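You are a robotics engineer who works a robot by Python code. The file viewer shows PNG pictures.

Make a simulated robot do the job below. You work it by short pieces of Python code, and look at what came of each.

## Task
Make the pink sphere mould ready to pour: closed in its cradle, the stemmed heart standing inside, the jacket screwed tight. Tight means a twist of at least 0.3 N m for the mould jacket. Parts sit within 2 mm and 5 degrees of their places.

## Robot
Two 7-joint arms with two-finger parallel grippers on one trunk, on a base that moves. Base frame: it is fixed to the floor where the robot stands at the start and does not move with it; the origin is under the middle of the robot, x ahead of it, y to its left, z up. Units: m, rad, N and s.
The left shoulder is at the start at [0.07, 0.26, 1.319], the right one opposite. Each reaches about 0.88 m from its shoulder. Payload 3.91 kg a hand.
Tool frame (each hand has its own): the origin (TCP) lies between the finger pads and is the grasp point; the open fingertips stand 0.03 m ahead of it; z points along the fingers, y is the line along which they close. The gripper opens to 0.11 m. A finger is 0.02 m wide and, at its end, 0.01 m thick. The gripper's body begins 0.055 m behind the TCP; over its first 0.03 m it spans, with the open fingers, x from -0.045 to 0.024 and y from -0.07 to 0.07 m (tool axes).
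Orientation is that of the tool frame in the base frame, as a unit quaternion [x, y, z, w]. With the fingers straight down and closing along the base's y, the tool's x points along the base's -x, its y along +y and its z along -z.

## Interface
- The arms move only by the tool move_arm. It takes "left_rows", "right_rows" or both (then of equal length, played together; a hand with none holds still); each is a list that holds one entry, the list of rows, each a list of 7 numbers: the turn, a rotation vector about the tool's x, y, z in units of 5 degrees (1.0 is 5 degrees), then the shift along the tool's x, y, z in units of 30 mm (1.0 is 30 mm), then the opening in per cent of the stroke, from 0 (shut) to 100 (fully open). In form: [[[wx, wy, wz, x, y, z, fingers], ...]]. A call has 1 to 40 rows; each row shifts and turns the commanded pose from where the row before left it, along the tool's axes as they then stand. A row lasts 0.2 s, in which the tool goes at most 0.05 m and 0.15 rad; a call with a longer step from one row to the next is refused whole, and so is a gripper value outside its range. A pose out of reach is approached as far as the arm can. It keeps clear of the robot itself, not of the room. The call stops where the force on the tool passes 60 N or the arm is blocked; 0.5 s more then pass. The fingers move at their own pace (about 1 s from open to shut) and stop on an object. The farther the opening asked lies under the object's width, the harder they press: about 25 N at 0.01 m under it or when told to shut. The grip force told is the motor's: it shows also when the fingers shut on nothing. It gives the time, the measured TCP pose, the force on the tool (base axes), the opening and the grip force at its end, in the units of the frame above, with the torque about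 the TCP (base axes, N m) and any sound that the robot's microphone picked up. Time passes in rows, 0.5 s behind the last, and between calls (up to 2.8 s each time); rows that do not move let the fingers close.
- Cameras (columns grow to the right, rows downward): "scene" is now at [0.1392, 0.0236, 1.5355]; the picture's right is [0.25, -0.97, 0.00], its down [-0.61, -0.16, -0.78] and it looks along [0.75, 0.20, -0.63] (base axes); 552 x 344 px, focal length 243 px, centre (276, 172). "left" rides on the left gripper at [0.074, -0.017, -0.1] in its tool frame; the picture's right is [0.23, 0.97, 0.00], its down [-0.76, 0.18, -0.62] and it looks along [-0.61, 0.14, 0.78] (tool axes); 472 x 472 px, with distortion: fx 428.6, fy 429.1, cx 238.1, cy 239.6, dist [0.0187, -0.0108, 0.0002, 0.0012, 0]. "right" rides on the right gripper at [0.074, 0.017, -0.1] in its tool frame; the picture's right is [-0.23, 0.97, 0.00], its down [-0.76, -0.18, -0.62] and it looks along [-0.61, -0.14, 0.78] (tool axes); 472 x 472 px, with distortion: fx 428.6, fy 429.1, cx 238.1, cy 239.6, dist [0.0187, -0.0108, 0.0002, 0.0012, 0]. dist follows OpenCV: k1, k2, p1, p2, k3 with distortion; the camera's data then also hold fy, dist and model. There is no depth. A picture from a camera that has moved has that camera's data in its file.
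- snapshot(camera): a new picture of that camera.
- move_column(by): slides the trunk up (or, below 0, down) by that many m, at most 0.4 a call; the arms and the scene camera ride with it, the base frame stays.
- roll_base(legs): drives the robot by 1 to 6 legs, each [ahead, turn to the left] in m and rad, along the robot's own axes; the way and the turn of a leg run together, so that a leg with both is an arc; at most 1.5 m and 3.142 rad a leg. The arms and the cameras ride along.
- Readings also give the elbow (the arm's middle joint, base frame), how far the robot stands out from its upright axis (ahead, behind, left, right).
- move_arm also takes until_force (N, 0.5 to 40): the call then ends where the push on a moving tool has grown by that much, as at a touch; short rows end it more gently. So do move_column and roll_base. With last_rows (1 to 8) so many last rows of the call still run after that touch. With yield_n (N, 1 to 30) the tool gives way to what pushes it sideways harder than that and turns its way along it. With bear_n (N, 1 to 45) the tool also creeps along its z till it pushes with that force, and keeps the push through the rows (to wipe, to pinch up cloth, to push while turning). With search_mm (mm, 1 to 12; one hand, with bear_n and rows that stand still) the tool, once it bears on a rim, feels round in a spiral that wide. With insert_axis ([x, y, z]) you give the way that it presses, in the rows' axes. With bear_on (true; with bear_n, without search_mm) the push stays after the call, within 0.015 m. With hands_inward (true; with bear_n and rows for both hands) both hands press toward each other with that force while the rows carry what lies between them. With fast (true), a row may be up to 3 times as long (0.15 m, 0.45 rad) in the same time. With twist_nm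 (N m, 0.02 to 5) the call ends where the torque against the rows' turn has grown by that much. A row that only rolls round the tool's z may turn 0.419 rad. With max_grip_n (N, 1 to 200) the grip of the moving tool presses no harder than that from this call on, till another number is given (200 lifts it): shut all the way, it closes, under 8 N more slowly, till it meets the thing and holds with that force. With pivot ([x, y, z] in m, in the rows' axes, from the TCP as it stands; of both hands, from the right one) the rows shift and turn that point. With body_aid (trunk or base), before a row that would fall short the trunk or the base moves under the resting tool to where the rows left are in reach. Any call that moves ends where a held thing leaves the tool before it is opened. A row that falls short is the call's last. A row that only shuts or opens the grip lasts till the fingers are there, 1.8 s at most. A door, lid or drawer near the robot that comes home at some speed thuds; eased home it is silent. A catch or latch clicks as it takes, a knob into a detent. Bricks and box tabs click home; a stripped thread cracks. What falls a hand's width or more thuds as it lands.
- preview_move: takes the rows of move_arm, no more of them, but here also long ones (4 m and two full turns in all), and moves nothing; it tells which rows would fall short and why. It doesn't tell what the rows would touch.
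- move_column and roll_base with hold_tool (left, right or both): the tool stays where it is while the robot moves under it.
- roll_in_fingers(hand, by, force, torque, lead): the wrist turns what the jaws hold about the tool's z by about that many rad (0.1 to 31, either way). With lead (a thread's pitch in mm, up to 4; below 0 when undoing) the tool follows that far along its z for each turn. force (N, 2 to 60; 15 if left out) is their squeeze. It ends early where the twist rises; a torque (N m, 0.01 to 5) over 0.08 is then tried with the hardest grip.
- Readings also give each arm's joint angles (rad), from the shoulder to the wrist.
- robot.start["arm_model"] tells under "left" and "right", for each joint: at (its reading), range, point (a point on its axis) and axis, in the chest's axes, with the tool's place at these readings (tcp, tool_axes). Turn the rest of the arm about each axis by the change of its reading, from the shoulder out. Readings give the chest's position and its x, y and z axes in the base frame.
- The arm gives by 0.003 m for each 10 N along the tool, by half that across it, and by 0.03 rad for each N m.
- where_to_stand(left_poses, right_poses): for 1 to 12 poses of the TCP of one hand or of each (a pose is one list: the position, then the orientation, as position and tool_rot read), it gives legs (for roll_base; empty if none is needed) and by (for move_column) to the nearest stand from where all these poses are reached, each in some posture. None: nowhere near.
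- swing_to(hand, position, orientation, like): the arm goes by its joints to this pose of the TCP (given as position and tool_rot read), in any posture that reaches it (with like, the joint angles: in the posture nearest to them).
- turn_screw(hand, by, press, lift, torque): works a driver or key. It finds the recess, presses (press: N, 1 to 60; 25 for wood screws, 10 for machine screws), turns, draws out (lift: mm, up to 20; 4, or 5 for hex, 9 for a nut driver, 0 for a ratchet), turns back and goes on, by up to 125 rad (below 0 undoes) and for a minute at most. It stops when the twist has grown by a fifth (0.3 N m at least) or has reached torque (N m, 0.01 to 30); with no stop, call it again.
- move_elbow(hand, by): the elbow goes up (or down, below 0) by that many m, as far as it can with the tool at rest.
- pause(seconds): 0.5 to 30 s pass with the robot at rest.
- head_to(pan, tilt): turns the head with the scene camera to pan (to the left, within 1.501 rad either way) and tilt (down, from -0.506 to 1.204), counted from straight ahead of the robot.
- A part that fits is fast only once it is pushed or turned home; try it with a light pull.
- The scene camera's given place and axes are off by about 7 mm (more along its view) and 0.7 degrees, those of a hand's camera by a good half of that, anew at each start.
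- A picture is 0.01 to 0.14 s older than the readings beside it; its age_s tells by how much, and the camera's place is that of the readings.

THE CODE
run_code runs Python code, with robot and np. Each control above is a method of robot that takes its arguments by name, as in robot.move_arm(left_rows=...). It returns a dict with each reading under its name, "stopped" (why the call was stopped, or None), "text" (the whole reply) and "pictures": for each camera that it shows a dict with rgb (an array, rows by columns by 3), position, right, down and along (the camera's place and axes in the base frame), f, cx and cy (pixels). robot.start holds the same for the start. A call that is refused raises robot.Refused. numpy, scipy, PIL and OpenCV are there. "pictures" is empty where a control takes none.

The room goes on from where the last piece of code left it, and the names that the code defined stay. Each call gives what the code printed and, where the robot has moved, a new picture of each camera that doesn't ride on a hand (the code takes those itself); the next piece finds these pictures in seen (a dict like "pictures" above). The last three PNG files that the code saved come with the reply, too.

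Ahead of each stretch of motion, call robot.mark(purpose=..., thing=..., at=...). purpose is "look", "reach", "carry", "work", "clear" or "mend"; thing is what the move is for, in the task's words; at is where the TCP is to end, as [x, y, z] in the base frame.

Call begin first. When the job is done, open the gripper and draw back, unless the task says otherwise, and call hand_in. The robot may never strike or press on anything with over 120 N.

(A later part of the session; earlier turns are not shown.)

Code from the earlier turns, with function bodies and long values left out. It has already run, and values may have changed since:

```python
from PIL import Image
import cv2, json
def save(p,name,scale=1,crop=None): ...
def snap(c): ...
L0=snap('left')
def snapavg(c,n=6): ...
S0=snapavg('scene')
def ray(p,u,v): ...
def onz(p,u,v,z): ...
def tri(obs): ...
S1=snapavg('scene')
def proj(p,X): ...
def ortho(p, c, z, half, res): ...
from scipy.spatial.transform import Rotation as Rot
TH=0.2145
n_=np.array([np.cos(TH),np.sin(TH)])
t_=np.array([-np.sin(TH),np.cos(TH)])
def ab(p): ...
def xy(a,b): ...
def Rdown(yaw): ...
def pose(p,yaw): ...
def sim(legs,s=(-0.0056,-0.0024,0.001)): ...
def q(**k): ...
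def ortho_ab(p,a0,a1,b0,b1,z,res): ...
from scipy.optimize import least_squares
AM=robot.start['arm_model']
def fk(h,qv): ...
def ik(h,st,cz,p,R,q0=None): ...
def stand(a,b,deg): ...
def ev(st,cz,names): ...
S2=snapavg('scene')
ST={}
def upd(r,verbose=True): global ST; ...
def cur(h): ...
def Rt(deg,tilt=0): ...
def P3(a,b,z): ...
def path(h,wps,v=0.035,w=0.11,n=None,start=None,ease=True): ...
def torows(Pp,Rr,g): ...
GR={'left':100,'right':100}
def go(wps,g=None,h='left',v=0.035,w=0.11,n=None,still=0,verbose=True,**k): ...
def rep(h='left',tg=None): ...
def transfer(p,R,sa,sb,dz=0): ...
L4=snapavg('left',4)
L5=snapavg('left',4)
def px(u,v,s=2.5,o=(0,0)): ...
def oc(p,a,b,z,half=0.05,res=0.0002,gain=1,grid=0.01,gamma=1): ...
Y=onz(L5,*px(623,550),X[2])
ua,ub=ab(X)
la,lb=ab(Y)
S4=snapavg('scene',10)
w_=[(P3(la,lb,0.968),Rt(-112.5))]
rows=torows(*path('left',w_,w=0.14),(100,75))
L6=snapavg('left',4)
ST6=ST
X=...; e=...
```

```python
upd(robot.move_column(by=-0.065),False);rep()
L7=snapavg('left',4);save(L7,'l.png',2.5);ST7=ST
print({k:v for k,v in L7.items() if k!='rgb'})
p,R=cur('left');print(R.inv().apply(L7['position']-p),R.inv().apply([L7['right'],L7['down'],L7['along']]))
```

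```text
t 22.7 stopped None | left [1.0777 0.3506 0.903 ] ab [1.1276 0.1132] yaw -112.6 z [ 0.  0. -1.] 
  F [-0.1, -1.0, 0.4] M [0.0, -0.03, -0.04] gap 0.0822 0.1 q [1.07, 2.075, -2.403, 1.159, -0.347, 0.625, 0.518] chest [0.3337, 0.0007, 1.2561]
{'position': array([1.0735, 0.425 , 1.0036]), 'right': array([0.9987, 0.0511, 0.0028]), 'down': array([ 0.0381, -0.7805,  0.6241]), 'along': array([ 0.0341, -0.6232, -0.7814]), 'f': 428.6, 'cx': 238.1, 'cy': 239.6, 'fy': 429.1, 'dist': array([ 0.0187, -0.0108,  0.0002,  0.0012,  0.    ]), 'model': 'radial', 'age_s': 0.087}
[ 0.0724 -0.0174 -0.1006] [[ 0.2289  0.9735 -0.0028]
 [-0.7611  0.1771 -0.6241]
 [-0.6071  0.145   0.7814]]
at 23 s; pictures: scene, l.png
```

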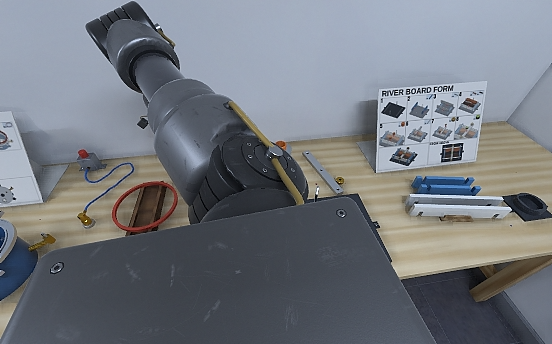

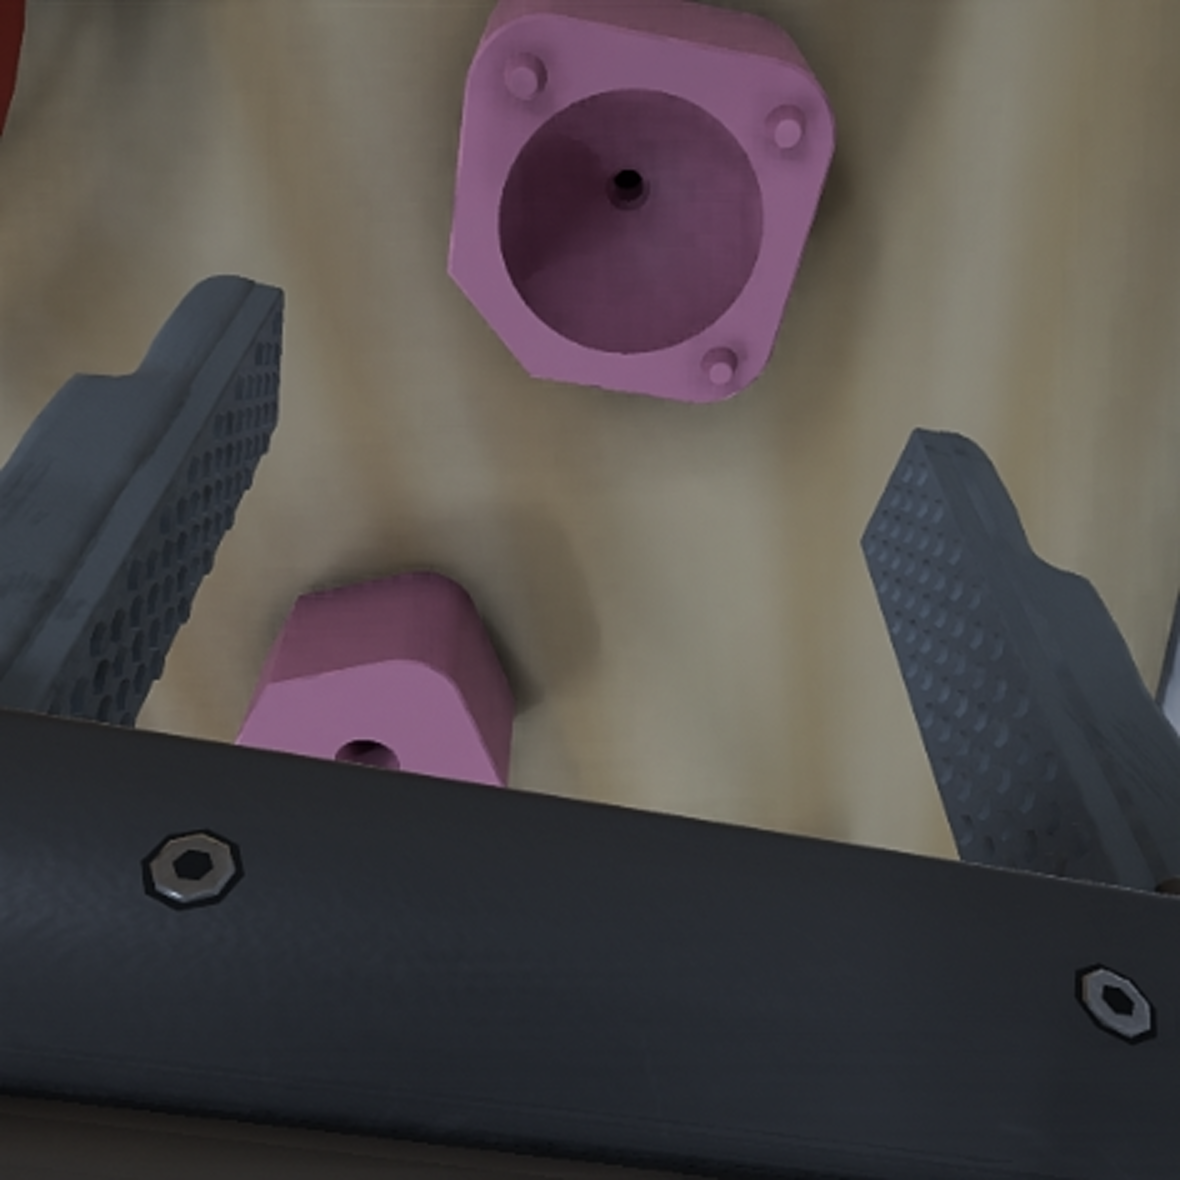

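```python
from scipy.ndimage import map_coordinates, gaussian_filter
CAMT=np.array([0.0725,-0.0174,-0.1003])
def camR(p): return Rot.from_matrix(np.array([p['right'],p['down'],p['along']]).T)
CAMR=Rot.concatenate([Rot.from_quat(s['left_tool_rot']).inv()*camR(p) for s,p in ((robot.start,L0),(ST6,L6),(ST7,L7))]).mean()
for s,p in ((robot.start,L0),(ST6,L6),(ST7,L7)): print(Rot.from_quat(s['left_tool_rot']).inv().apply(p['position']-s['left_position']))
def toolof(p):
    R=camR(p)*CAMR.inv();return p['position']-R.apply(CAMT),R
def mkcam(p,tp,tR,m):
    q_=dict(p);Rc=(tR*Rot.from_rotvec(m[3:6])*CAMR).as_matrix()
    q_['position']=tp+tR.apply(CAMT+m[:3]);q_['right'],q_['down'],q_['along']=Rc.T;return q_
def corr(p,m,d=np.zeros(6)):
    tp,tR=toolof(p);return mkcam(p,tp+d[:3],Rot.from_rotvec(d[3:])*tR,m)
def intool(p,m): return mkcam(p,np.zeros(3),Rot.identity(),m)
def outline(w,rc,c,n=7):
    # cut corner at (-,-); returns pts,normals in the part's xy
    P=[];N=[];e=c*np.sqrt(2)-w
    s=(np.arange(n)+.5)/n
    for p0,p1,nn in [((w,-w+rc),(w,w-rc),(1,0)),((w-rc,w),(-w+rc,w),(0,1)),((-w,w-rc),(-w,-e),(-1,0)),((-w,-e),(-e,-w),(-.7071,-.7071)),((-e,-w),(w-rc,-w),(0,-1))]:
        for t in s: P.append(np.array(p0)*(1-t)+np.array(p1)*t);N.append(nn)
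    for sx,sy in ((1,1),(-1,1),(1,-1)):
        for t in np.radians([15,35,55,75]):
            nn=np.array([sx*np.cos(t),sy*np.sin(t)]);P.append(np.array([sx,sy])*(w-rc)+rc*nn);N.append(nn)
    return np.array(P),np.array(N,float)
def circ(r,n=32):
    t=np.arange(n)*2*np.pi/n;N=np.c_[np.cos(t),np.sin(t)];return r*N,N
def place(PN,a,b,z,deg):
    P,N=PN;t=TH+np.radians(deg);M=np.array([[np.cos(t),-np.sin(t)],[np.sin(t),np.cos(t)]])
    return np.c_[P@M.T+xy(a,b),np.full(len(P),z)],np.c_[N@M.T,np.zeros(len(P))]
def edges(cam,X,Nn,rng=3,thr=3,mask=None):
    uv=proj(cam,X);Tn=np.cross(Nn,[0,0,1.]) if Nn.ndim==2 else Nn[1]
    tv=proj(cam,X+1e-4*Tn)-uv;tv/=np.linalg.norm(tv,axis=1)[:,None];nv=np.c_[tv[:,1],-tv[:,0]]
    im=gaussian_filter(cam['rgb'].astype(float),(0.6,0.6,0));H,W=im.shape[:2]
    s=np.arange(-rng-.5,rng+.51,0.1);out=[]
    for i in range(len(X)):
        if not(rng+1<uv[i,0]<W-rng-2 and rng+1<uv[i,1]<H-rng-2): continue
        if mask is not None and not mask(uv[i],i): continue
        pr=0
        for o in (-1,0,1):
            q_=uv[i]+s[:,None]*nv[i]+o*tv[i]
            pr=pr+np.stack([map_coordinates(im[...,c],[q_[:,1],q_[:,0]],order=1) for c in range(3)],1)/3
        g=np.linalg.norm(pr[10:]-pr[:-10],axis=1);g=gaussian_filter(g,3);k=np.argmax(g)
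        if g[k]>thr and 0<k<len(g)-1: out.append((i,*(uv[i]+s[k+5]*nv[i]),*nv[i]))
    return np.array(out).reshape(-1,5)
def eres(cam,X,E): return ((proj(cam,X[E[:,0].astype(int)])-E[:,1:3])*E[:,3:5]).sum(1)
def draw(cam,Xs,s=4,crop=None,gain=1.3,E=None):
    im=cam['rgb'];o=np.zeros(2)
    if crop: im=im[crop[1]:crop[3],crop[0]:crop[2]];o=np.array(crop[:2])
    im=np.clip(cv2.resize(im,None,fx=s,fy=s,interpolation=cv2.INTER_CUBIC)*float(gain),0,255).astype(np.uint8)
    cols=[(0,255,0),(255,255,0),(0,255,255),(255,0,0),(255,255,255)]
    for j,X in enumerate(Xs):
        for u in proj(cam,np.atleast_2d(X)): cv2.circle(im,tuple(int(x) for x in np.round((u-o+.5)*s-.5)),1,cols[j%5],-1)
    return im
body=lambda uv,i: uv[1]<279+uv[0]*0.16
views=[L4,L5,L6,L7]
fing=[(0.11,-1,1,167,264),(0.11,-1,-1,170,400),(0.11,1,1,1013,450),(0.11,1,-1,952,560),(0.0822,-1,1,284,289),(0.0822,-1,-1,281,420),(0.0822,1,1,918,428),(0.0822,1,-1,861,541)]
def models(x):
    la,lb,lz,ly,ua,ub,uz,uy,w,rc,c,r,rh=x[6:19]
    return [place(outline(w,rc,c),la,lb,lz,ly),place(circ(r),la,lb,lz,0),place(outline(w,rc,c),ua,ub,uz,uy),place(circ(rh,16),ua,ub,uz,0)]
ptobs=[(0,'u',1075,310),(1,'u',438,37),(2,'u',408,587),(1,'c1',607,461),(2,'c1',545,238),(3,'c1',531,376),(1,'c2',690,475),(2,'c2',483,147),(3,'c2',448,270),(1,'l',623,552),(2,'l',624,113),(3,'l',630,228)]
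def resid(x,Es,usef=True):
    m=x[:6];cams=[corr(v,m,x[21+6*i:27+6*i]) for i,v in enumerate(views)]
    la,lb,lz,ly,ua,ub,uz,uy,w,rc,c,r,rh=x[6:19];e=c*np.sqrt(2)-w
    cs=place((np.array([[-w,-e],[-e,-w]]),np.zeros((2,2))),la,lb,lz,ly)[0]
    PP={'u':P3(ua,ub,uz),'l':P3(la,lb,lz),'c1':cs[1],'c2':cs[0]}
    out=[m[:3]/0.003,m[3:]/0.006,(x[21:].reshape(-1,6)/np.r_[[0.0007]*3,[0.002]*3]).ravel(),(x[6:21]-x0[6:21])/np.array([1,1,1,100,1,1,1,100,.01,.01,.01,.01,.01,.002,.0007])]
    for i,k,u,v in ptobs: out.append((proj(cams[i],PP[k])-px(u,v))/(0.7 if Es is None else 3))
    if usef:
        ct=intool(L7,m)
        for g,sy,sx,u,v in fing: out.append((proj(ct,[sx*x[19],sy*g/2,x[20]])-px(u,v))/1.0)
    if Es is not None:
        M=models(x)
        for (i,j),E in Es.items(): out.append(eres(cams[i],M[j][0],E)/0.3)
    return np.concatenate(out)
x0=np.r_[np.zeros(6),1.135,0.124,0.824,-22.5,1.054,0.011,0.828,-85.5,0.029,0.011,0.028,0.0215,0.0075,0.01,0.03,np.zeros(24)]
for usef in (False,True):
    x=least_squares(resid,x0,args=(None,usef),x_scale='jac').x
    for it in range(3):
        M=models(x);Es={(i,j):edges(corr(v,x[:6],x[21+6*i:27+6*i]),*M[j],rng=4 if it==0 else 2,mask=body) for i,v in enumerate(views) for j in range(4) if not(i==0 and j<2)}
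        s=least_squares(resid,x,args=(Es,usef),x_scale='jac',loss='soft_l1',f_scale=2);x=s.x
    sd=np.sqrt(np.diag(np.linalg.inv(s.jac.T@s.jac)))
    print(usef,'cost',s.cost,len(s.fun),'\nmount',x[:3]*1000,np.degrees(x[3:6]),'\n',x[6:21],'\nsd',sd[:14],'\n',x[21:].reshape(-1,6)*1000)
XB=x.copy();MT=x[:6].copy()
ct=intool(L7,MT);print([(proj(ct,[sx*x[19],sy*g/2,x[20]])-px(u,v)).round(1) for g,sy,sx,u,v in fing])
Image.fromarray(np.hstack([draw(corr(views[i],MT,x[21+6*i:27+6*i]),[m_[0] for m_ in models(x)],3,(80,0,360,320)) for i in (1,3)])).save('o.png')
```

```text
[ 0.0727 -0.0175 -0.1   ]
[ 0.0737 -0.0167 -0.1005]
[ 0.0724 -0.0174 -0.1006]
False cost 183.29655782199262 473 
mount [-3.3262  2.1008 -0.008 ] [ 0.3338 -0.2625  0.184 ] 
 [  1.1346   0.1224   0.8338 -19.7435   1.0564   0.0107   0.8336 -85.1336
   0.0279   0.0124   0.0282   0.0209   0.0073   0.01     0.03  ] 
sd [0.0008 0.0008 0.003  0.002  0.0016 0.004  0.0006 0.0006 0.0032 0.2586
 0.0005 0.0005 0.0032 0.2637] 
 [[ 0.2672  0.0104 -0.2779 -0.8999 -0.3622  0.0319]
 [-0.2171  0.0286  0.748   0.3627 -1.3578  0.865 ]
 [-0.0215 -0.5236  0.0088  0.4172 -1.0833 -0.7913]
 [-0.0265  0.477  -0.4128  0.6345  0.1243 -0.4903]]
True cost 187.3513188003846 489 
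mount [-3.2392  1.8871  5.0712] [ 0.3751 -0.2828  0.0045] 
 [  1.1343   0.1226   0.8285 -19.5712   1.0565   0.0106   0.8284 -84.9404
   0.0279   0.0124   0.0282   0.0209   0.0073   0.0094   0.0298] 
sd [0.0003 0.0004 0.0008 0.0019 0.0016 0.0022 0.0005 0.0005 0.001  0.1755
 0.0004 0.0004 0.001  0.1863] 
 [[ 0.6393 -0.0498 -0.1615 -0.7336 -0.8528 -0.2239]
 [-0.2983  0.0173  0.6985  0.424  -1.0504  0.7563]
 [-0.1289 -0.4714 -0.0105  0.4649 -1.2699 -0.963 ]
 [-0.1625  0.5101 -0.4801  0.7461  0.1184 -0.6179]]
[array([ 0.2, -0.2]), array([0. , 0.1]), array([ 0.2, -0.4]), array([ 0.3, -0.6]), array([0.6, 0.3]), array([-1. ,  0.9]), array([-0.7, -0. ]), array([ 0.4, -0.3])]
at 23 s; pictures: o.png
```

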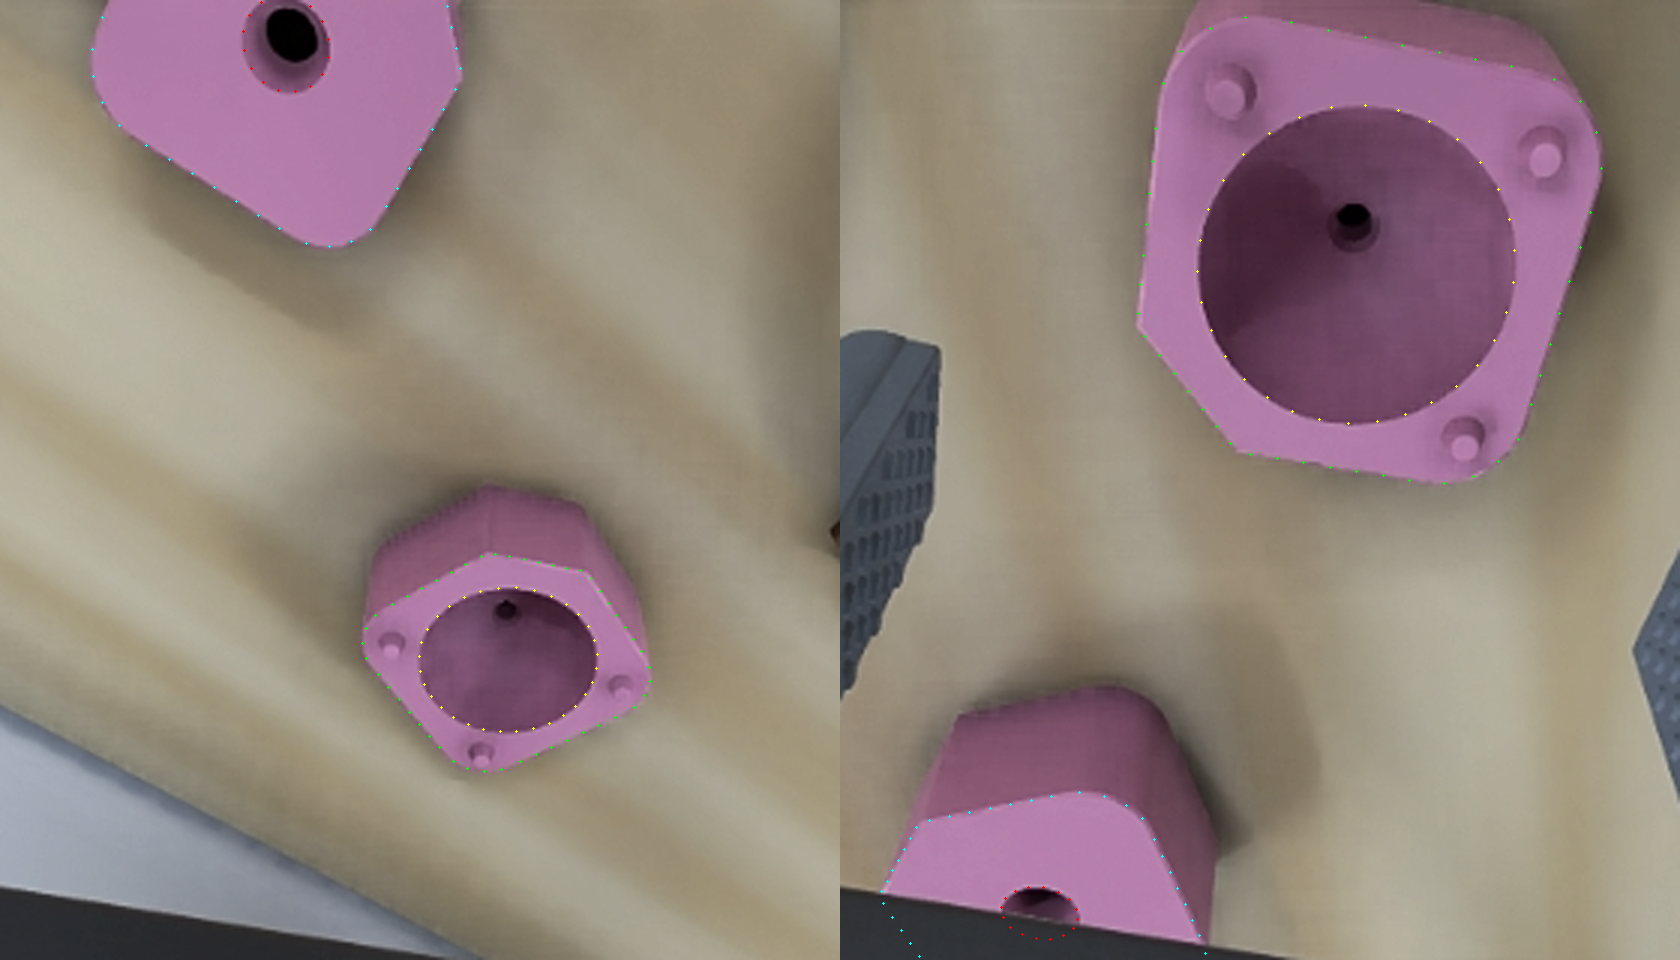

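```python
W_,RC_,C_,RCAV,RH=XB[14:19]
C4,C5,C6,C7=[corr(views[i],MT,XB[21+6*i:27+6*i]) for i in range(4)]
def fitz(cam,prm,z0,sel):
    z=z0
    for it in range(3):
        X,N=place(outline(W_,RC_,C_),prm[0],prm[1],z,prm[3])
        facing=((cam['position']-X)*N).sum(1)>0.06
        E=edges(cam,X,N,3,mask=lambda uv,i:facing[i])
        z=least_squares(lambda zz:eres(cam,place(outline(W_,RC_,C_),prm[0],prm[1],zz[0],prm[3])[0],E),[z],loss='soft_l1',f_scale=.3).x[0]
    return z
print(fitz(C5,XB[6:10],0.797,0),fitz(C6,XB[10:14],0.797,0),fitz(C7,XB[10:14],0.797,0),fitz(C4,XB[10:14],0.797,0))
S5=snapavg('scene',10)
Image.fromarray(np.hstack([oc(p,0.775,-1.02,0.822,0.075,0.0003,gain=2.8,grid=0.01) for p in (S2,S4,S5)])).save('c.png')
for p in (S2,S4,S5): print(ab(p['position']),p['position'][2])
Image.fromarray(draw(C5,[place(outline(W_,RC_,C_),*XB[6:8],0.797,XB[9])[0]],8,(190,150,310,270),1.6)).save('o.png')
```

```text
0.7980851875607585 0.7968915625751647 0.7968325525718887 0.7973588256762811
[ 0.1068 -0.0233] 1.4955
[ 0.4155 -0.1344] 1.5257
[ 0.4153 -0.1341] 1.4622
at 23 s; pictures: c.png, o.png
```

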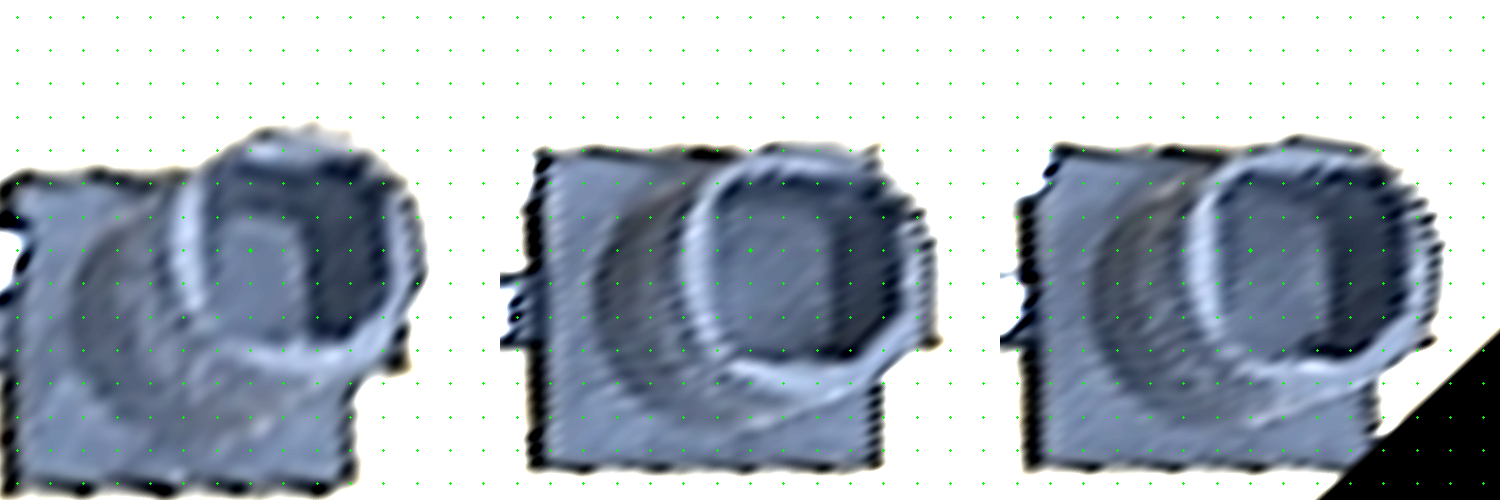

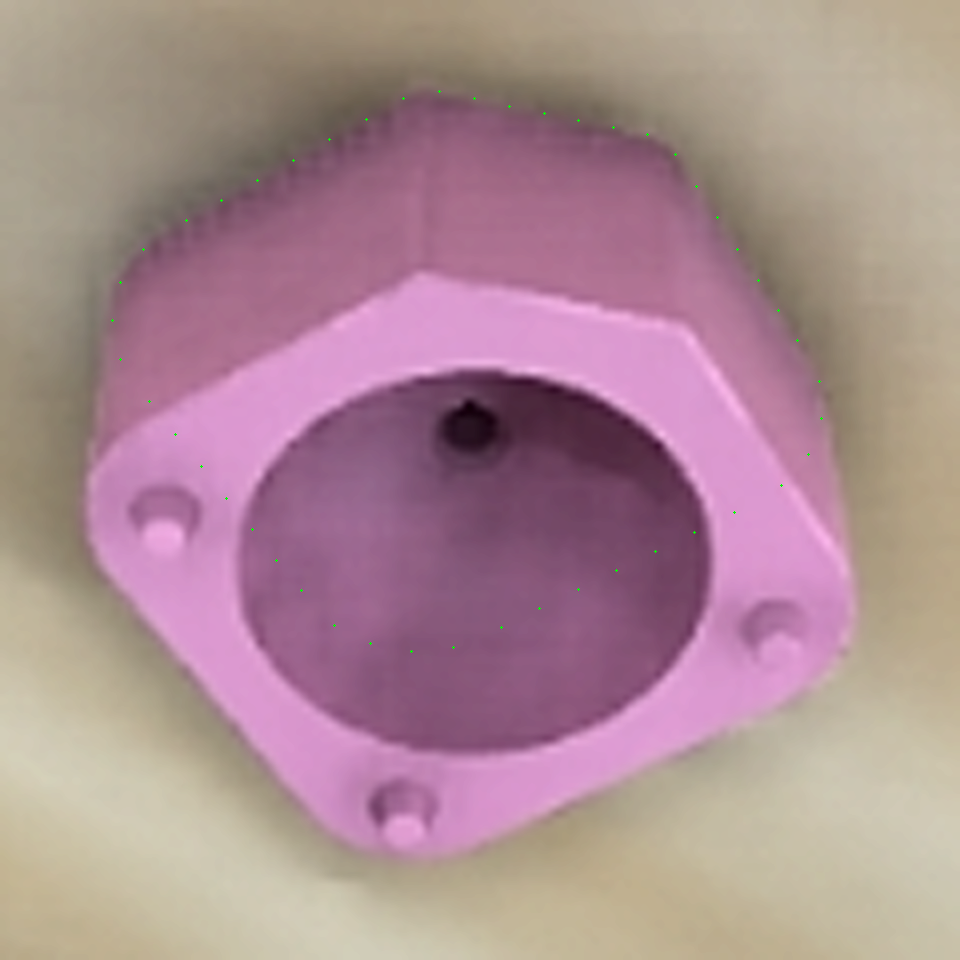

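```python
HH=0.031;ZT=0.797
def cam_now(n=3):
    p=snapavg('left',n);tp,tR=cur('left');c=mkcam(p,tp,tR,MT);c['tp']=tp;c['tR']=tR;c['raw']=p;return c
def fit_model(cam,mf,x0,sig,mask=body,rngs=(5,3,2),thr=3,verbose=True):
    x=np.array(x0,float);x0=x.copy()
    for rng in rngs:
        Es=[edges(cam,X,N,rng,thr,mask) for X,N in mf(x)]
        f=lambda y:np.concatenate([eres(cam,M[0],E)/0.3 for M,E in zip(mf(y),Es)]+[(y-x0)/sig])
        s=least_squares(f,x,loss='cauchy' if rng<=2 else 'soft_l1',f_scale=1.5,x_scale=sig);x=s.x
    if verbose: print('fit',x,'n',len(s.fun),'med',np.median(np.abs(s.fun))*.3)
    return x
mlow=lambda x:[place(outline(W_,RC_,C_),*x),place(circ(RCAV),*x)]
mup=lambda x:[place(outline(W_,RC_,C_),*x),place(circ(RH,16),*x)]
SIG=np.array([.01,.01,.01,10])
c=cam_now();xl=fit_model(c,mlow,XB[6:10],SIG)
Rg=Rt(xl[3]-90);pg=P3(xl[0],xl[1],xl[2]+0.0195)
robot.mark(purpose="reach",thing="lower half of the pink sphere mould",at=list(map(float,pg)))
go([(pg+[0,0,0.028],Rg),(pg,Rg)],v=0.012,g=(75,68))
c=cam_now();xl=fit_model(c,mlow,xl,SIG)
print('in tool',c['tR'].inv().apply(P3(*xl[:3])-c['tp']))
Image.fromarray(draw(c,[m_[0] for m_ in mlow(xl)],2.5)).save('l.png')
```

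```text
fit [  1.1341   0.1221   0.8289 -19.3233] n 82 med 0.27330790063559496
t 24.3 stopped None | left [1.0796 0.3602 0.8466] ab [1.1315 0.1221] yaw -109.1 z [ 0.001 -0.007 -1.   ] 
  F [0.5, 0.0, 0.0] M [0.02, 0.02, -0.01] gap 0.0763 0.1 q [1.487, 2.065, -2.573, 0.929, -0.606, 0.597, 0.325] chest [0.3346, -0.0001, 1.2542]
  err mm [-2.5 -0.5 -1.8] deg [-0.41 -0.06  0.22]
  * left joints allow a turn about the tool's z of [3.316, -3.665]
fit [  1.1331   0.1221   0.8294 -18.602 ] n 81 med 0.3245056063069207
in tool [0.0006 0.0014 0.0172]
at 24 s; pictures: scene, l.png
```

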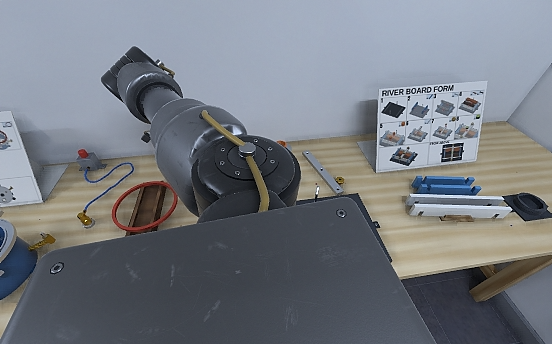

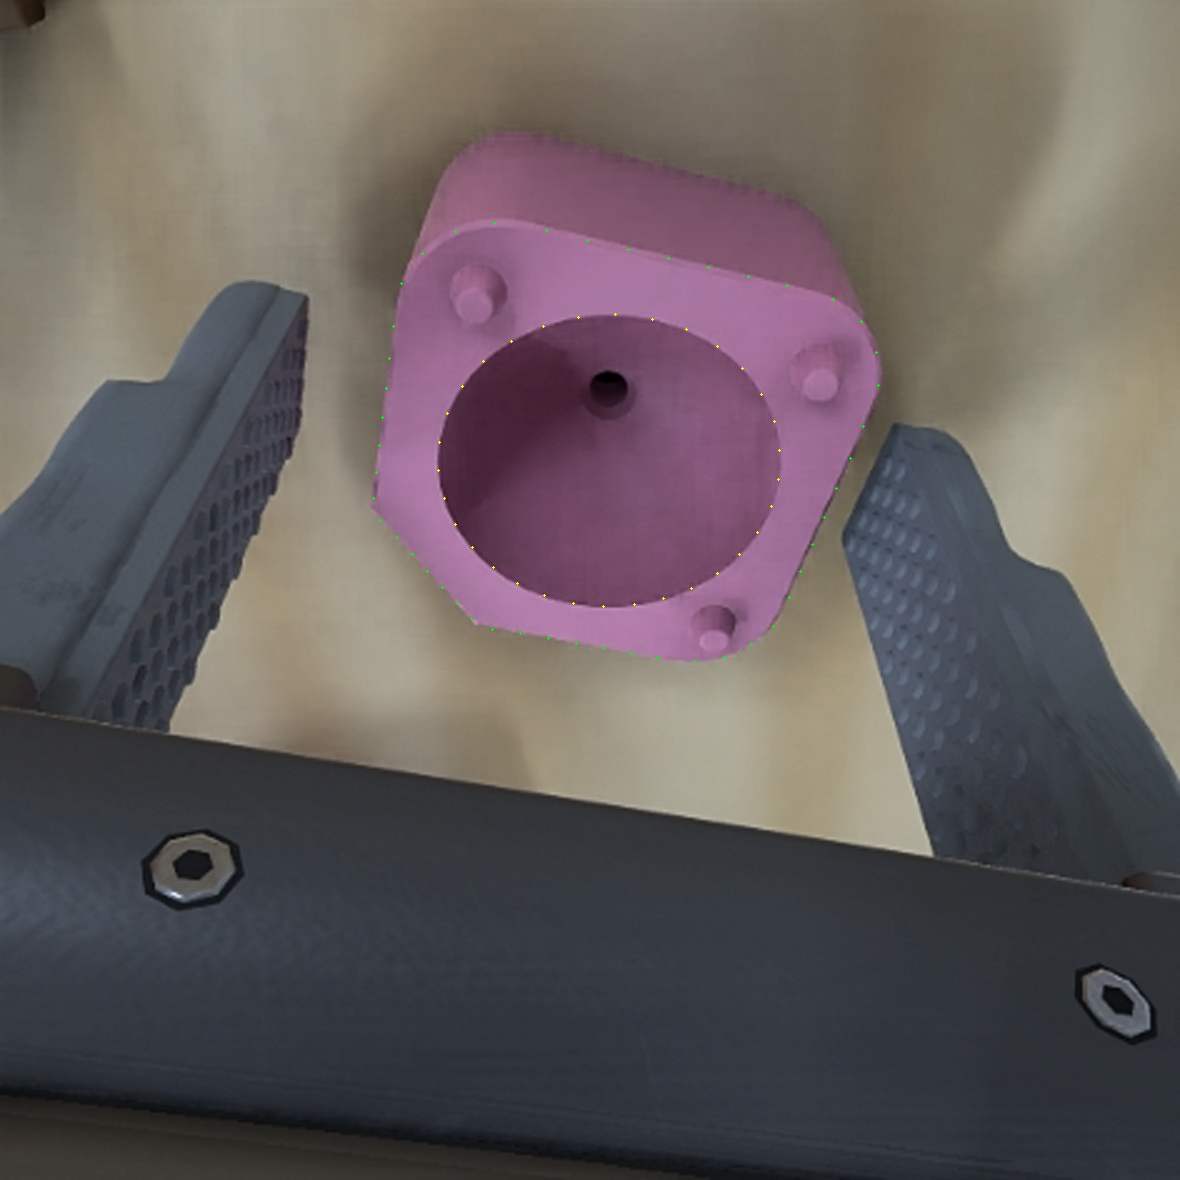

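```python
def rows_(rows,h='left',**k):
    r=robot.move_arm(**{h+'_rows':[[list(map(float,x)) for x in rows]]},**k);GR[h]=rows[-1][6];upd(r,False);rep(h);return r
rows_([[0,0,0,0.0005/.03,0.0013/.03,-0.0018/.03,62],[0,0,0,0,0,0,0]],max_grip_n=22)
c=cam_now();xl=fit_model(c,mlow,xl,SIG)
print('in tool',c['tR'].inv().apply(P3(*xl[:3])-c['tp']))
Image.fromarray(draw(c,[m_[0] for m_ in mlow(xl)],2)).save('l.png')
p,R=cur('left')
lw=[(p+[0,0,0.06],Rt(-109.3)),(P3(1.10,0.06,0.955),Rt(-105)),(P3(1.06,-0.15,0.985),Rt(-100)),(P3(0.95,-0.40,0.985),Rt(-110)),(P3(0.70,-0.60,0.985),Rt(-118))]
rows=torows(*path('left',lw),0);print(len(rows),robot.preview_move(left_rows=[rows])['text'])
print(tri([(C4,*px(72,570)),(S0,337.2,151.8)]))
```

```text
t 25.4 stopped None | left [1.0813 0.3616 0.8493] ab [1.1335 0.1231] yaw -109.1 z [-0.002 -0.007 -1.   ] 
  F [-1.2, 0.2, 0.2] M [0.02, -0.02, -0.01] gap 0.0559 22.7 q [1.48, 2.061, -2.569, 0.925, -0.607, 0.604, 0.326] chest [0.3346, -0.0003, 1.2541]
  * left joints allow a turn about the tool's z of [3.316, -3.84]
fit [  1.1337   0.1237   0.8297 -19.2811] n 81 med 0.45885456505639977
in tool [0.0007 0.     0.0196]
29 every row is in reach
(array([ 1.1824, -0.0153,  0.8548]), [np.float64(0.0007630116282572172), np.float64(0.000763011628257062)])
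at 25 s; pictures: scene, l.png
```

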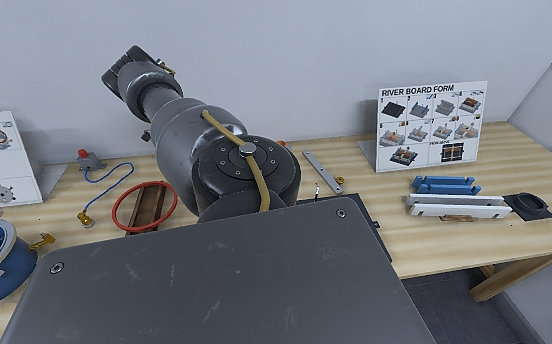

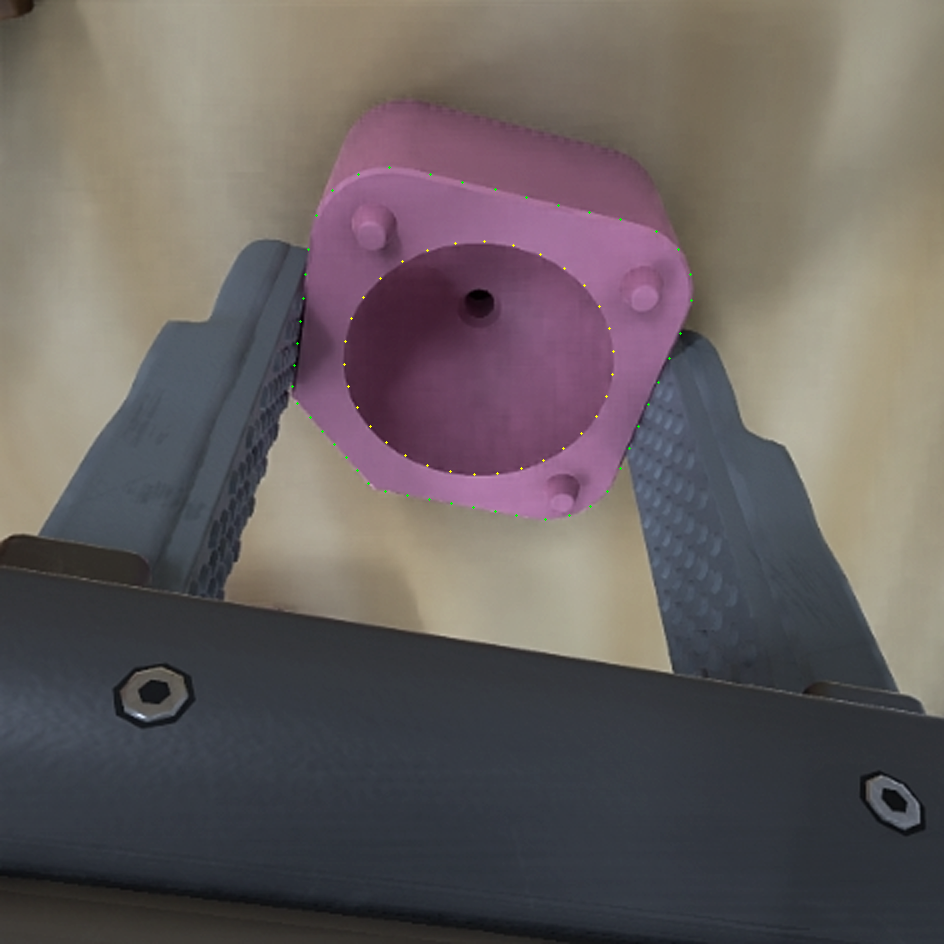

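```python
now=np.array(ST['robot x, y, heading']);LEG=[[0.51,0.515]]
S2st=np.array(sim(LEG,now));print(ab(S2st),np.degrees(S2st[2]-TH))
pe,Re=transfer(P3(0.865,-1.0,0.975),Rt(-90),S2st,now);print(ab(pe))
p,R=cur('left')
lw=[(p+[0,0,0.06],Rt(-109.3)),(P3(1.10,0.06,0.955),Rt(-108)),(P3(1.05,-0.15,0.975),Rt(-108)),(P3(0.96,-0.40,0.975),Rt(-111)),(P3(0.72,-0.58,0.975),Rt(-115)),(pe,Re)]
rows=torows(*path('left',lw,v=0.037),0);t=robot.preview_move(left_rows=[rows])['text'];print(len(rows),t)
if t.startswith('every'):
    robot.mark(purpose="carry",thing="lower half of the pink sphere mould",at=list(map(float,P3(0.772,-1.034,0.858))))
    go(lw,v=0.037)
    c=cam_now();save(c,'l.png',2)
```

```text
[ 0.4879 -0.5488] -56.522286489655706
[ 0.432  -0.6495]
35 left hand would fall short: row 28, 29, 30, 31, 32, 33, 34, 35 (row 28: joint 1, 2 at its end (1 is at the shoulder); short by 0.031 m and 0.017 rad; another posture of the arm reaches the last pose; with body_aid the robot looks for a place from which the rows are in reach)
at 25 s; pictures: scene
```

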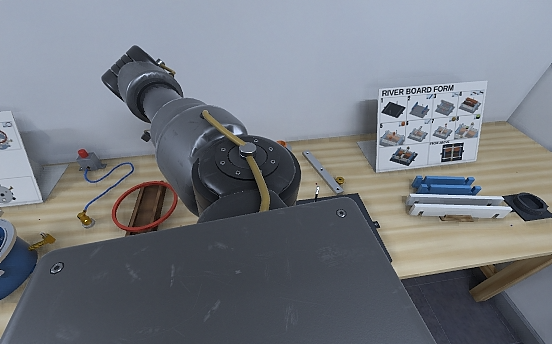

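```python
r=robot.preview_move(left_rows=[rows]);print({k:v for k,v in r.items() if k not in('pictures',)})
def jac(h,qv):
    p,R,pts=fk(h,qv);J=np.zeros((6,7))
    for i in range(7):
        d=np.zeros(7);d[i]=1e-5;p2,R2,_=fk(h,qv+d)
        J[:3,i]=(p2-p)/1e-5;J[3:,i]=Rot.from_matrix(R2@R.T).as_rotvec()/1e-5
    return p,R,J
def track(qv,st,cz,Pp,Rr,h='left',sub=2,k0=0.0):
    Rz=Rot.from_euler('z',st[2]).as_matrix();c=np.array([st[0],st[1],cz]);qv=np.array(qv,float);lo,hi=np.array(AM[h]['range']).T;out=[]
    for i in range(1,len(Pp)):
        pl=Rz.T@(Pp[i]-c);Rl=Rz.T@Rr[i].as_matrix()
        for it in range(5):
            p,R,J=jac(h,qv);e=np.r_[pl-p,Rot.from_matrix(Rl@R.T).as_rotvec()]*(0.5 if it==0 else 1)
            qv=np.clip(qv+J.T@np.linalg.solve(J@J.T+1e-4*np.eye(6),e),lo,hi)
        out.append(np.r_[qv,np.linalg.norm(e[:3])])
    return np.array(out)
lw0=[(P3(0.93,-0.42,1.02),Rt(-50)),(P3(1.0,-0.26,1.01),Rt(-25)),(P3(1.02,-0.12,1.01),Rt(-8))]
o=track([1.751,0.866,-1.796,1.772,-1.461,0.098,2.47],now,1.318,*path('left',lw0,n=18,start=(P3(0.7351,-0.5547,1.0695),Rt(-86))));print(o[-1])
o=track([1.382,2.346,-1.957,1.545,-1.056,0.14,2.721],now,1.318,*path('left',[(P3(1.1268,0.113,0.9677),Rt(-112.8))],start=(P3(1.0549,0.0521,0.9775),Rt(25))));print(o[-1])
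print(track(ST['left_joint angles'],now,1.254,*path('left',lw,v=0.037))[::3])
```

```text
{'stopped': None, 'text': 'left hand would fall short: row 28, 29, 30, 31, 32, 33, 34, 35 (row 28: joint 1, 2 at its end (1 is at the shoulder); short by 0.031 m and 0.017 rad; another posture of the arm reaches the last pose; with body_aid the robot looks for a place from which the rows are in reach)', 'left hand would fall short': 'row 28, 29, 30, 31, 32, 33, 34, 35 (row 28: joint 1, 2 at its end (1 is at the shoulder); short by 0.031 m and 0.017 rad; another posture of the arm reaches the last pose; with body_aid the robot looks for a place from which the rows are in reach)'}
[ 1.6237  2.1586 -1.7314  1.8361 -1.4661 -0.0587  2.6096  0.    ]
[ 1.0461  2.0676 -2.4044  1.1621 -0.3229  0.6328  0.5347  0.    ]
[[ 1.3843  2.0766 -2.4735  0.9677 -0.6242  0.6097  0.3296  0.    ]
 [ 1.0458  2.2185 -2.025   1.3457 -0.7454  0.4777  0.4432  0.    ]
 [ 0.9604  2.2144 -1.7592  1.62   -0.8594  0.3193  0.6759  0.    ]
 [ 0.906   2.1029 -1.5076  1.7686 -0.9941  0.2141  0.9279  0.    ]
 [ 0.8614  1.9119 -1.2442  1.8145 -1.177   0.1304  1.1373  0.    ]
 [ 0.8785  1.6368 -0.982   1.7598 -1.4624  0.0223  1.2861  0.    ]
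 [ 1.1914  1.3716 -1.1143  1.6566 -1.4661 -0.0659  1.3982  0.0547]
 [ 1.5388  1.1514 -1.562   1.6718 -1.4661 -0.015   1.6217  0.0258]
 [ 1.6243  0.8972 -1.7054  1.6679 -1.4661  0.0244  1.8455  0.003 ]
 [ 1.6194  0.6555 -1.704   1.5916 -1.4661  0.0365  1.9841  0.0001]
 [ 1.6122  0.3994 -1.6973  1.4523 -1.4657  0.0511  2.0733  0.    ]
 [ 1.611   0.1217 -1.7056  1.2409 -1.4607  0.08    2.1124  0.    ]]
at 25 s; pictures: scene
```

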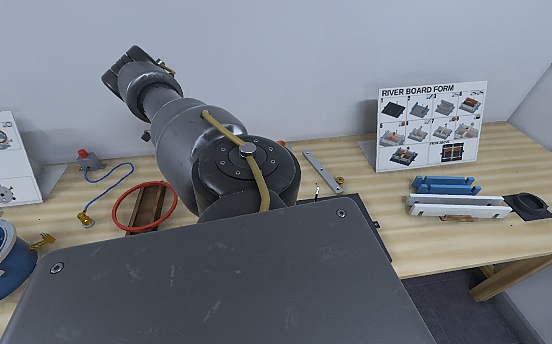

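```python
def fk2(h,qv):
    m=AM[h];R=np.eye(3);T=np.zeros(3);pts=[];axs=[]
    for i in range(7):
        p=np.array(m['point'][i]);a=np.array(m['axis'][i]);a=a/np.linalg.norm(a)
        pts.append(R@p+T);axs.append(R@a)
        Ri=cv2.Rodrigues(a*(qv[i]-m['at'][i]))[0]
        T=R@(p-Ri@p)+T;R=R@Ri
    return R@np.array(m['tcp'])+T,R@np.array(m['tool_axes']).T,np.array(pts),np.array(axs)
def jac(h,qv):
    p,R,pts,ax=fk2(h,qv);return p,R,np.r_[np.cross(ax,p-pts).T,ax.T]
LO,HI=np.array(AM['left']['range']).T
def margin(o): return np.minimum(o[:,:7]-LO,HI-o[:,:7]).min(0)
sh=np.array([0.590,-0.123])
def pol(sh,r,az,z): return P3(sh[0]+r*np.cos(np.radians(az)),sh[1]+r*np.sin(np.radians(az)),z)
p,R=cur('left')
for z in (0.955,0.975):
  for rad in (0.36,0.44,0.52):
    for ym in (-110,-150,-70):
        pe2=np.r_[pe[:2],z]
        lw=[(p+[0,0,0.06],Rt(-109.3)),(pol(sh,0.55,20,z-.01),Rt(-109.3+(ym+110)*.2)),(pol(sh,rad,-5,z),Rt(-110+(ym+110)*.7)),(pol(sh,rad,-37,z),Rt(ym)),(pol(sh,rad,-72,z),Rt(-115+(ym+110)*.6)),(pe2,Re)]
        PR=path('left',lw,v=0.04);o=track(ST['left_joint angles'],now,1.254,*PR)
        rows=torows(*PR,0)
        print(z,rad,ym,len(rows),margin(o[3:]).round(2),o[:,7].max().round(3),o[-1,:7].round(2),robot.preview_move(left_rows=[rows])['text'][:60])
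```

```text
0.955 0.36 -110 30 [1.38 0.31 0.56 0.3  0.   1.56 0.67] 0.039 [ 1.58  0.07 -1.74  1.19 -1.42  0.07  2.11] left hand would fall short: row 16, 24, 25, 26, 27, 28, 29, 
0.955 0.36 -150 30 [1.39 0.32 0.55 0.29 0.   1.55 0.86] 0.047 [ 1.57  0.07 -1.71  1.18 -1.44  0.06  2.1 ] left hand would fall short: row 16, 24, 25, 26, 27, 28, 29, 
0.955 0.36 -70 30 [1.37 0.3  0.58 0.3  0.   1.58 0.33] 0.031 [ 1.59  0.07 -1.76  1.19 -1.41  0.09  2.12] left hand would fall short: row 16, 24, 25, 26, 27, 28, 29, 
0.955 0.44 -110 31 [1.4  0.35 0.57 0.62 0.   1.56 0.87] 0.035 [ 1.57  0.07 -1.7   1.18 -1.45  0.05  2.1 ] every row is in reach
0.955 0.44 -150 31 [1.41 0.36 0.55 0.61 0.   1.55 0.91] 0.044 [ 1.56  0.07 -1.68  1.17 -1.46  0.03  2.09] every row is in reach
0.955 0.44 -70 31 [1.39 0.34 0.58 0.63 0.   1.58 0.6 ] 0.027 [ 1.58  0.07 -1.73  1.18 -1.43  0.07  2.11] every row is in reach
0.955 0.52 -110 34 [1.41 0.36 0.56 1.02 0.   1.56 0.92] 0.035 [ 1.56  0.07 -1.68  1.17 -1.47  0.03  2.09] every row is in reach
0.955 0.52 -150 34 [1.41 0.37 0.55 1.01 0.   1.54 0.92] 0.045 [ 1.56  0.07 -1.67  1.17 -1.47  0.03  2.09] every row is in reach
0.955 0.52 -70 34 [1.4  0.35 0.57 1.04 0.   1.57 0.88] 0.027 [ 1.56  0.07 -1.69  1.17 -1.46  0.04  2.09] every row is in reach
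0.975 0.36 -110 30 [1.33 0.28 0.6  0.27 0.   1.52 0.65] 0.06 [ 1.63  0.07 -1.76  1.21 -1.42  0.12  2.13] left hand would fall short: row 16, 24, 25, 26, 27, 28, 29, 
0.975 0.36 -150 30 [1.34 0.29 0.58 0.27 0.   1.5  0.84] 0.068 [ 1.62  0.07 -1.73  1.2  -1.44  0.1   2.12] left hand would fall short: row 16, 24, 25, 26, 27, 28, 29, 
0.975 0.36 -70 30 [1.32 0.27 0.61 0.27 0.   1.53 0.31] 0.053 [ 1.64  0.07 -1.78  1.22 -1.4   0.14  2.14] left hand would fall short: row 16, 24, 25, 26, 27, 28, 29, 
0.975 0.44 -110 32 [1.34 0.33 0.59 0.6  0.   1.51 0.85] 0.057 [ 1.62  0.07 -1.73  1.2  -1.45  0.1   2.12] left hand would fall short: row 26, 27, 28, 29, 30, 31, 32 (
0.975 0.44 -150 32 [1.34 0.33 0.57 0.59 0.   1.5  0.89] 0.066 [ 1.61  0.07 -1.7   1.2  -1.46  0.08  2.11] left hand would fall short: row 26, 27, 28, 29, 30, 31, 32 (
0.975 0.44 -70 32 [1.33 0.32 0.6  0.61 0.   1.52 0.58] 0.048 [ 1.63  0.07 -1.76  1.21 -1.42  0.12  2.13] left hand would fall short: row 26, 27, 28, 29, 30, 31, 32 (
0.975 0.52 -110 34 [1.35 0.34 0.59 1.01 0.   1.52 0.89] 0.059 [ 1.61  0.07 -1.7   1.19 -1.47  0.08  2.11] left hand would fall short: row 26, 27, 28, 29, 30, 31, 32, 
0.975 0.52 -150 34 [1.35 0.34 0.58 0.99 0.   1.5  0.89] 0.07 [ 1.61  0.07 -1.7   1.19 -1.47  0.08  2.11] left hand would fall short: row 26, 27, 28, 29, 30, 31, 32, 
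0.975 0.52 -70 34 [1.35 0.33 0.6  1.02 0.   1.53 0.85] 0.05 [ 1.61  0.07 -1.72  1.2  -1.45  0.09  2.12] left hand would fall short: row 26, 27, 28, 29, 30, 31, 32,
at 25 s; pictures: scene
```

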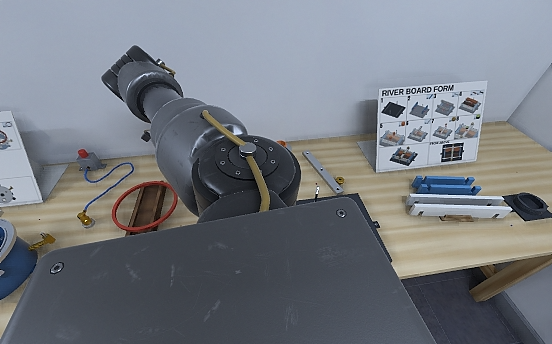

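```python
def Rtilt(yaw,az,tl): # lean the fingers outward along az
    ax=np.r_[xy(np.sin(np.radians(az)),-np.cos(np.radians(az))),0]
    return Rot.from_rotvec(ax*np.radians(tl))*Rt(yaw)
for dz,z,tl in [(0,0.955,0),(0,0.955,12),(0.06,0.965,0),(0.08,0.965,0),(0.10,0.965,0)]:
    rad=0.47;ym=-105;pe2=np.r_[pe[:2],z]
    lw=([(p+[0,0,0.06],Rt(-109.3))] if dz==0 else [])+[(pol(sh,0.55,17,z-.005),Rt(-109.3)),(pol(sh,rad,-5,z),Rtilt(-107,-5,tl)),(pol(sh,rad,-37,z),Rtilt(ym,-37,tl)),(pol(sh,rad+.02,-72,z),Rt(-112)),(pe2,Re)]
    PR=path('left',lw,v=0.04,start=(p+[0,0,dz],R));o=track(ST['left_joint angles'],now,1.254+dz,*PR)
    print(dz,z,tl,margin(o[3:]).round(2),o[:,7].max().round(3),np.abs(np.diff(o[:,:7],axis=0)).max(0).round(2));print(o[::4].round(2))
```

```text
0 0.955 0 [1.41 0.4  0.57 0.76 0.   1.52 0.91] 0.034 [0.15 0.1  0.17 0.15 0.09 0.09 0.1 ]
[[ 1.37  2.08 -2.46  0.97 -0.63  0.61  0.33  0.  ]
 [ 1.    2.17 -1.89  1.42 -0.8   0.42  0.53  0.  ]
 [ 0.95  2.05 -1.56  1.69 -0.99  0.2   0.91  0.  ]
 [ 0.95  1.76 -1.23  1.74 -1.28  0.06  1.24  0.  ]
 [ 1.16  1.37 -1.16  1.61 -1.47 -0.08  1.45  0.03]
 [ 1.5   1.03 -1.57  1.58 -1.47 -0.04  1.71  0.01]
 [ 1.55  0.69 -1.66  1.51 -1.47 -0.01  1.92  0.  ]
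 [ 1.56  0.32 -1.67  1.34 -1.47  0.01  2.05  0.  ]]
0 0.955 12 [1.41 0.38 0.57 0.59 0.   1.52 0.91] 0.028 [0.15 0.1  0.17 0.15 0.08 0.12 0.12]
[[ 1.37  2.08 -2.46  0.97 -0.63  0.61  0.33  0.  ]
 [ 1.01  2.18 -1.89  1.44 -0.79  0.39  0.54  0.  ]
 [ 1.    2.1  -1.61  1.85 -0.91 -0.04  0.98  0.  ]
 [ 0.99  1.81 -1.31  1.92 -1.18 -0.17  1.35  0.  ]
 [ 1.09  1.44 -1.15  1.8  -1.47 -0.25  1.57  0.  ]
 [ 1.46  1.04 -1.51  1.64 -1.47 -0.13  1.76  0.02]
 [ 1.55  0.69 -1.66  1.51 -1.47 -0.01  1.92  0.  ]
 [ 1.56  0.32 -1.67  1.34 -1.47  0.01  2.05  0.  ]]
0.06 0.965 0 [1.54 0.46 0.53 0.82 0.   1.67 1.  ] 0.003 [0.14 0.1  0.2  0.16 0.06 0.08 0.09]
[[ 1.39  2.07 -2.45  1.01 -0.63  0.56  0.35  0.  ]
 [ 1.14  2.08 -1.95  1.47 -0.83  0.28  0.63  0.  ]
 [ 1.15  1.91 -1.7   1.68 -1.02  0.08  0.99  0.  ]
 [ 1.21  1.6  -1.54  1.67 -1.24 -0.02  1.3   0.  ]
 [ 1.29  1.26 -1.49  1.56 -1.39 -0.08  1.49  0.  ]
 [ 1.35  0.91 -1.49  1.49 -1.47 -0.13  1.71  0.  ]
 [ 1.4   0.58 -1.55  1.4  -1.47 -0.13  1.88  0.  ]
 [ 1.43  0.21 -1.6   1.19 -1.47 -0.11  1.99  0.  ]]
0.08 0.965 0 [1.56 0.45 0.47 0.84 0.05 1.7  1.01] 0.0 [0.12 0.1  0.18 0.16 0.05 0.09 0.09]
[[ 1.41  2.07 -2.47  1.01 -0.63  0.56  0.35  0.  ]
 [ 1.21  2.05 -2.02  1.46 -0.82  0.25  0.64  0.  ]
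 [ 1.23  1.87 -1.81  1.65 -1.    0.06  0.99  0.  ]
 [ 1.3   1.57 -1.69  1.64 -1.18 -0.03  1.3   0.  ]
 [ 1.35  1.24 -1.65  1.54 -1.29 -0.06  1.5   0.  ]
 [ 1.39  0.89 -1.63  1.48 -1.36 -0.1   1.72  0.  ]
 [ 1.4   0.57 -1.63  1.38 -1.4  -0.11  1.88  0.  ]
 [ 1.41  0.2  -1.64  1.17 -1.41 -0.1   1.97  0.  ]]
0.1 0.965 0 [1.54 0.44 0.4  0.87 0.14 1.72 1.  ] 0.0 [0.08 0.1  0.14 0.14 0.05 0.1  0.09]
[[ 1.43  2.06 -2.49  1.   -0.63  0.55  0.36  0.  ]
 [ 1.28  2.03 -2.1   1.43 -0.8   0.22  0.64  0.  ]
 [ 1.32  1.85 -1.93  1.62 -0.97  0.04  0.99  0.  ]
 [ 1.38  1.54 -1.85  1.62 -1.1  -0.03  1.3   0.  ]
 [ 1.41  1.22 -1.81  1.53 -1.18 -0.04  1.51  0.  ]
 [ 1.43  0.87 -1.78  1.47 -1.24 -0.06  1.73  0.  ]
 [ 1.43  0.55 -1.76  1.37 -1.29 -0.07  1.89  0.  ]
 [ 1.42  0.19 -1.76  1.16 -1.32 -0.05  1.99  0.  ]]
at 25 s; pictures: none, as the robot has not moved
```

```python
robot.mark(purpose="carry",thing="lower half of the pink sphere mould",at=list(map(float,P3(0.772,-1.034,0.858))))
upd(robot.move_column(by=0.085),False);rep()
z=0.965;rad=0.47
lw=[(pol(sh,0.55,17,z-.005),Rt(-109.3)),(pol(sh,rad,-5,z),Rt(-109)),(pol(sh,rad,-37,z),Rt(-110)),(pol(sh,rad+.02,-72,z),Rt(-114)),(np.r_[pe[:2],z],Re)]
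rows=torows(*path('left',lw,v=0.038),0);t=robot.preview_move(left_rows=[rows])['text'];print(len(rows),t)
if t.startswith('every') and ST['left_finger_gap']>0.05:
    go(lw,v=0.038)
c=cam_now();save(c,'l.png',2)
```

```text
t 26.8 stopped the held thing left the tool; the commanded pose is now the measured one | left [1.082  0.3595 0.9071] ab [1.1337 0.1209] yaw -109.1 z [ 0.001 -0.004 -1.   ] 
  F [0.2, -0.3, 0.5] M [0.06, -0.01, 0.0] gap 0.0342 0.0 q [1.471, 2.075, -2.512, 0.93, -0.661, 0.585, 0.288] chest [0.3351, 0.0001, 1.3066]
32 every row is in reach
at 27 s; pictures: scene, l.png
```

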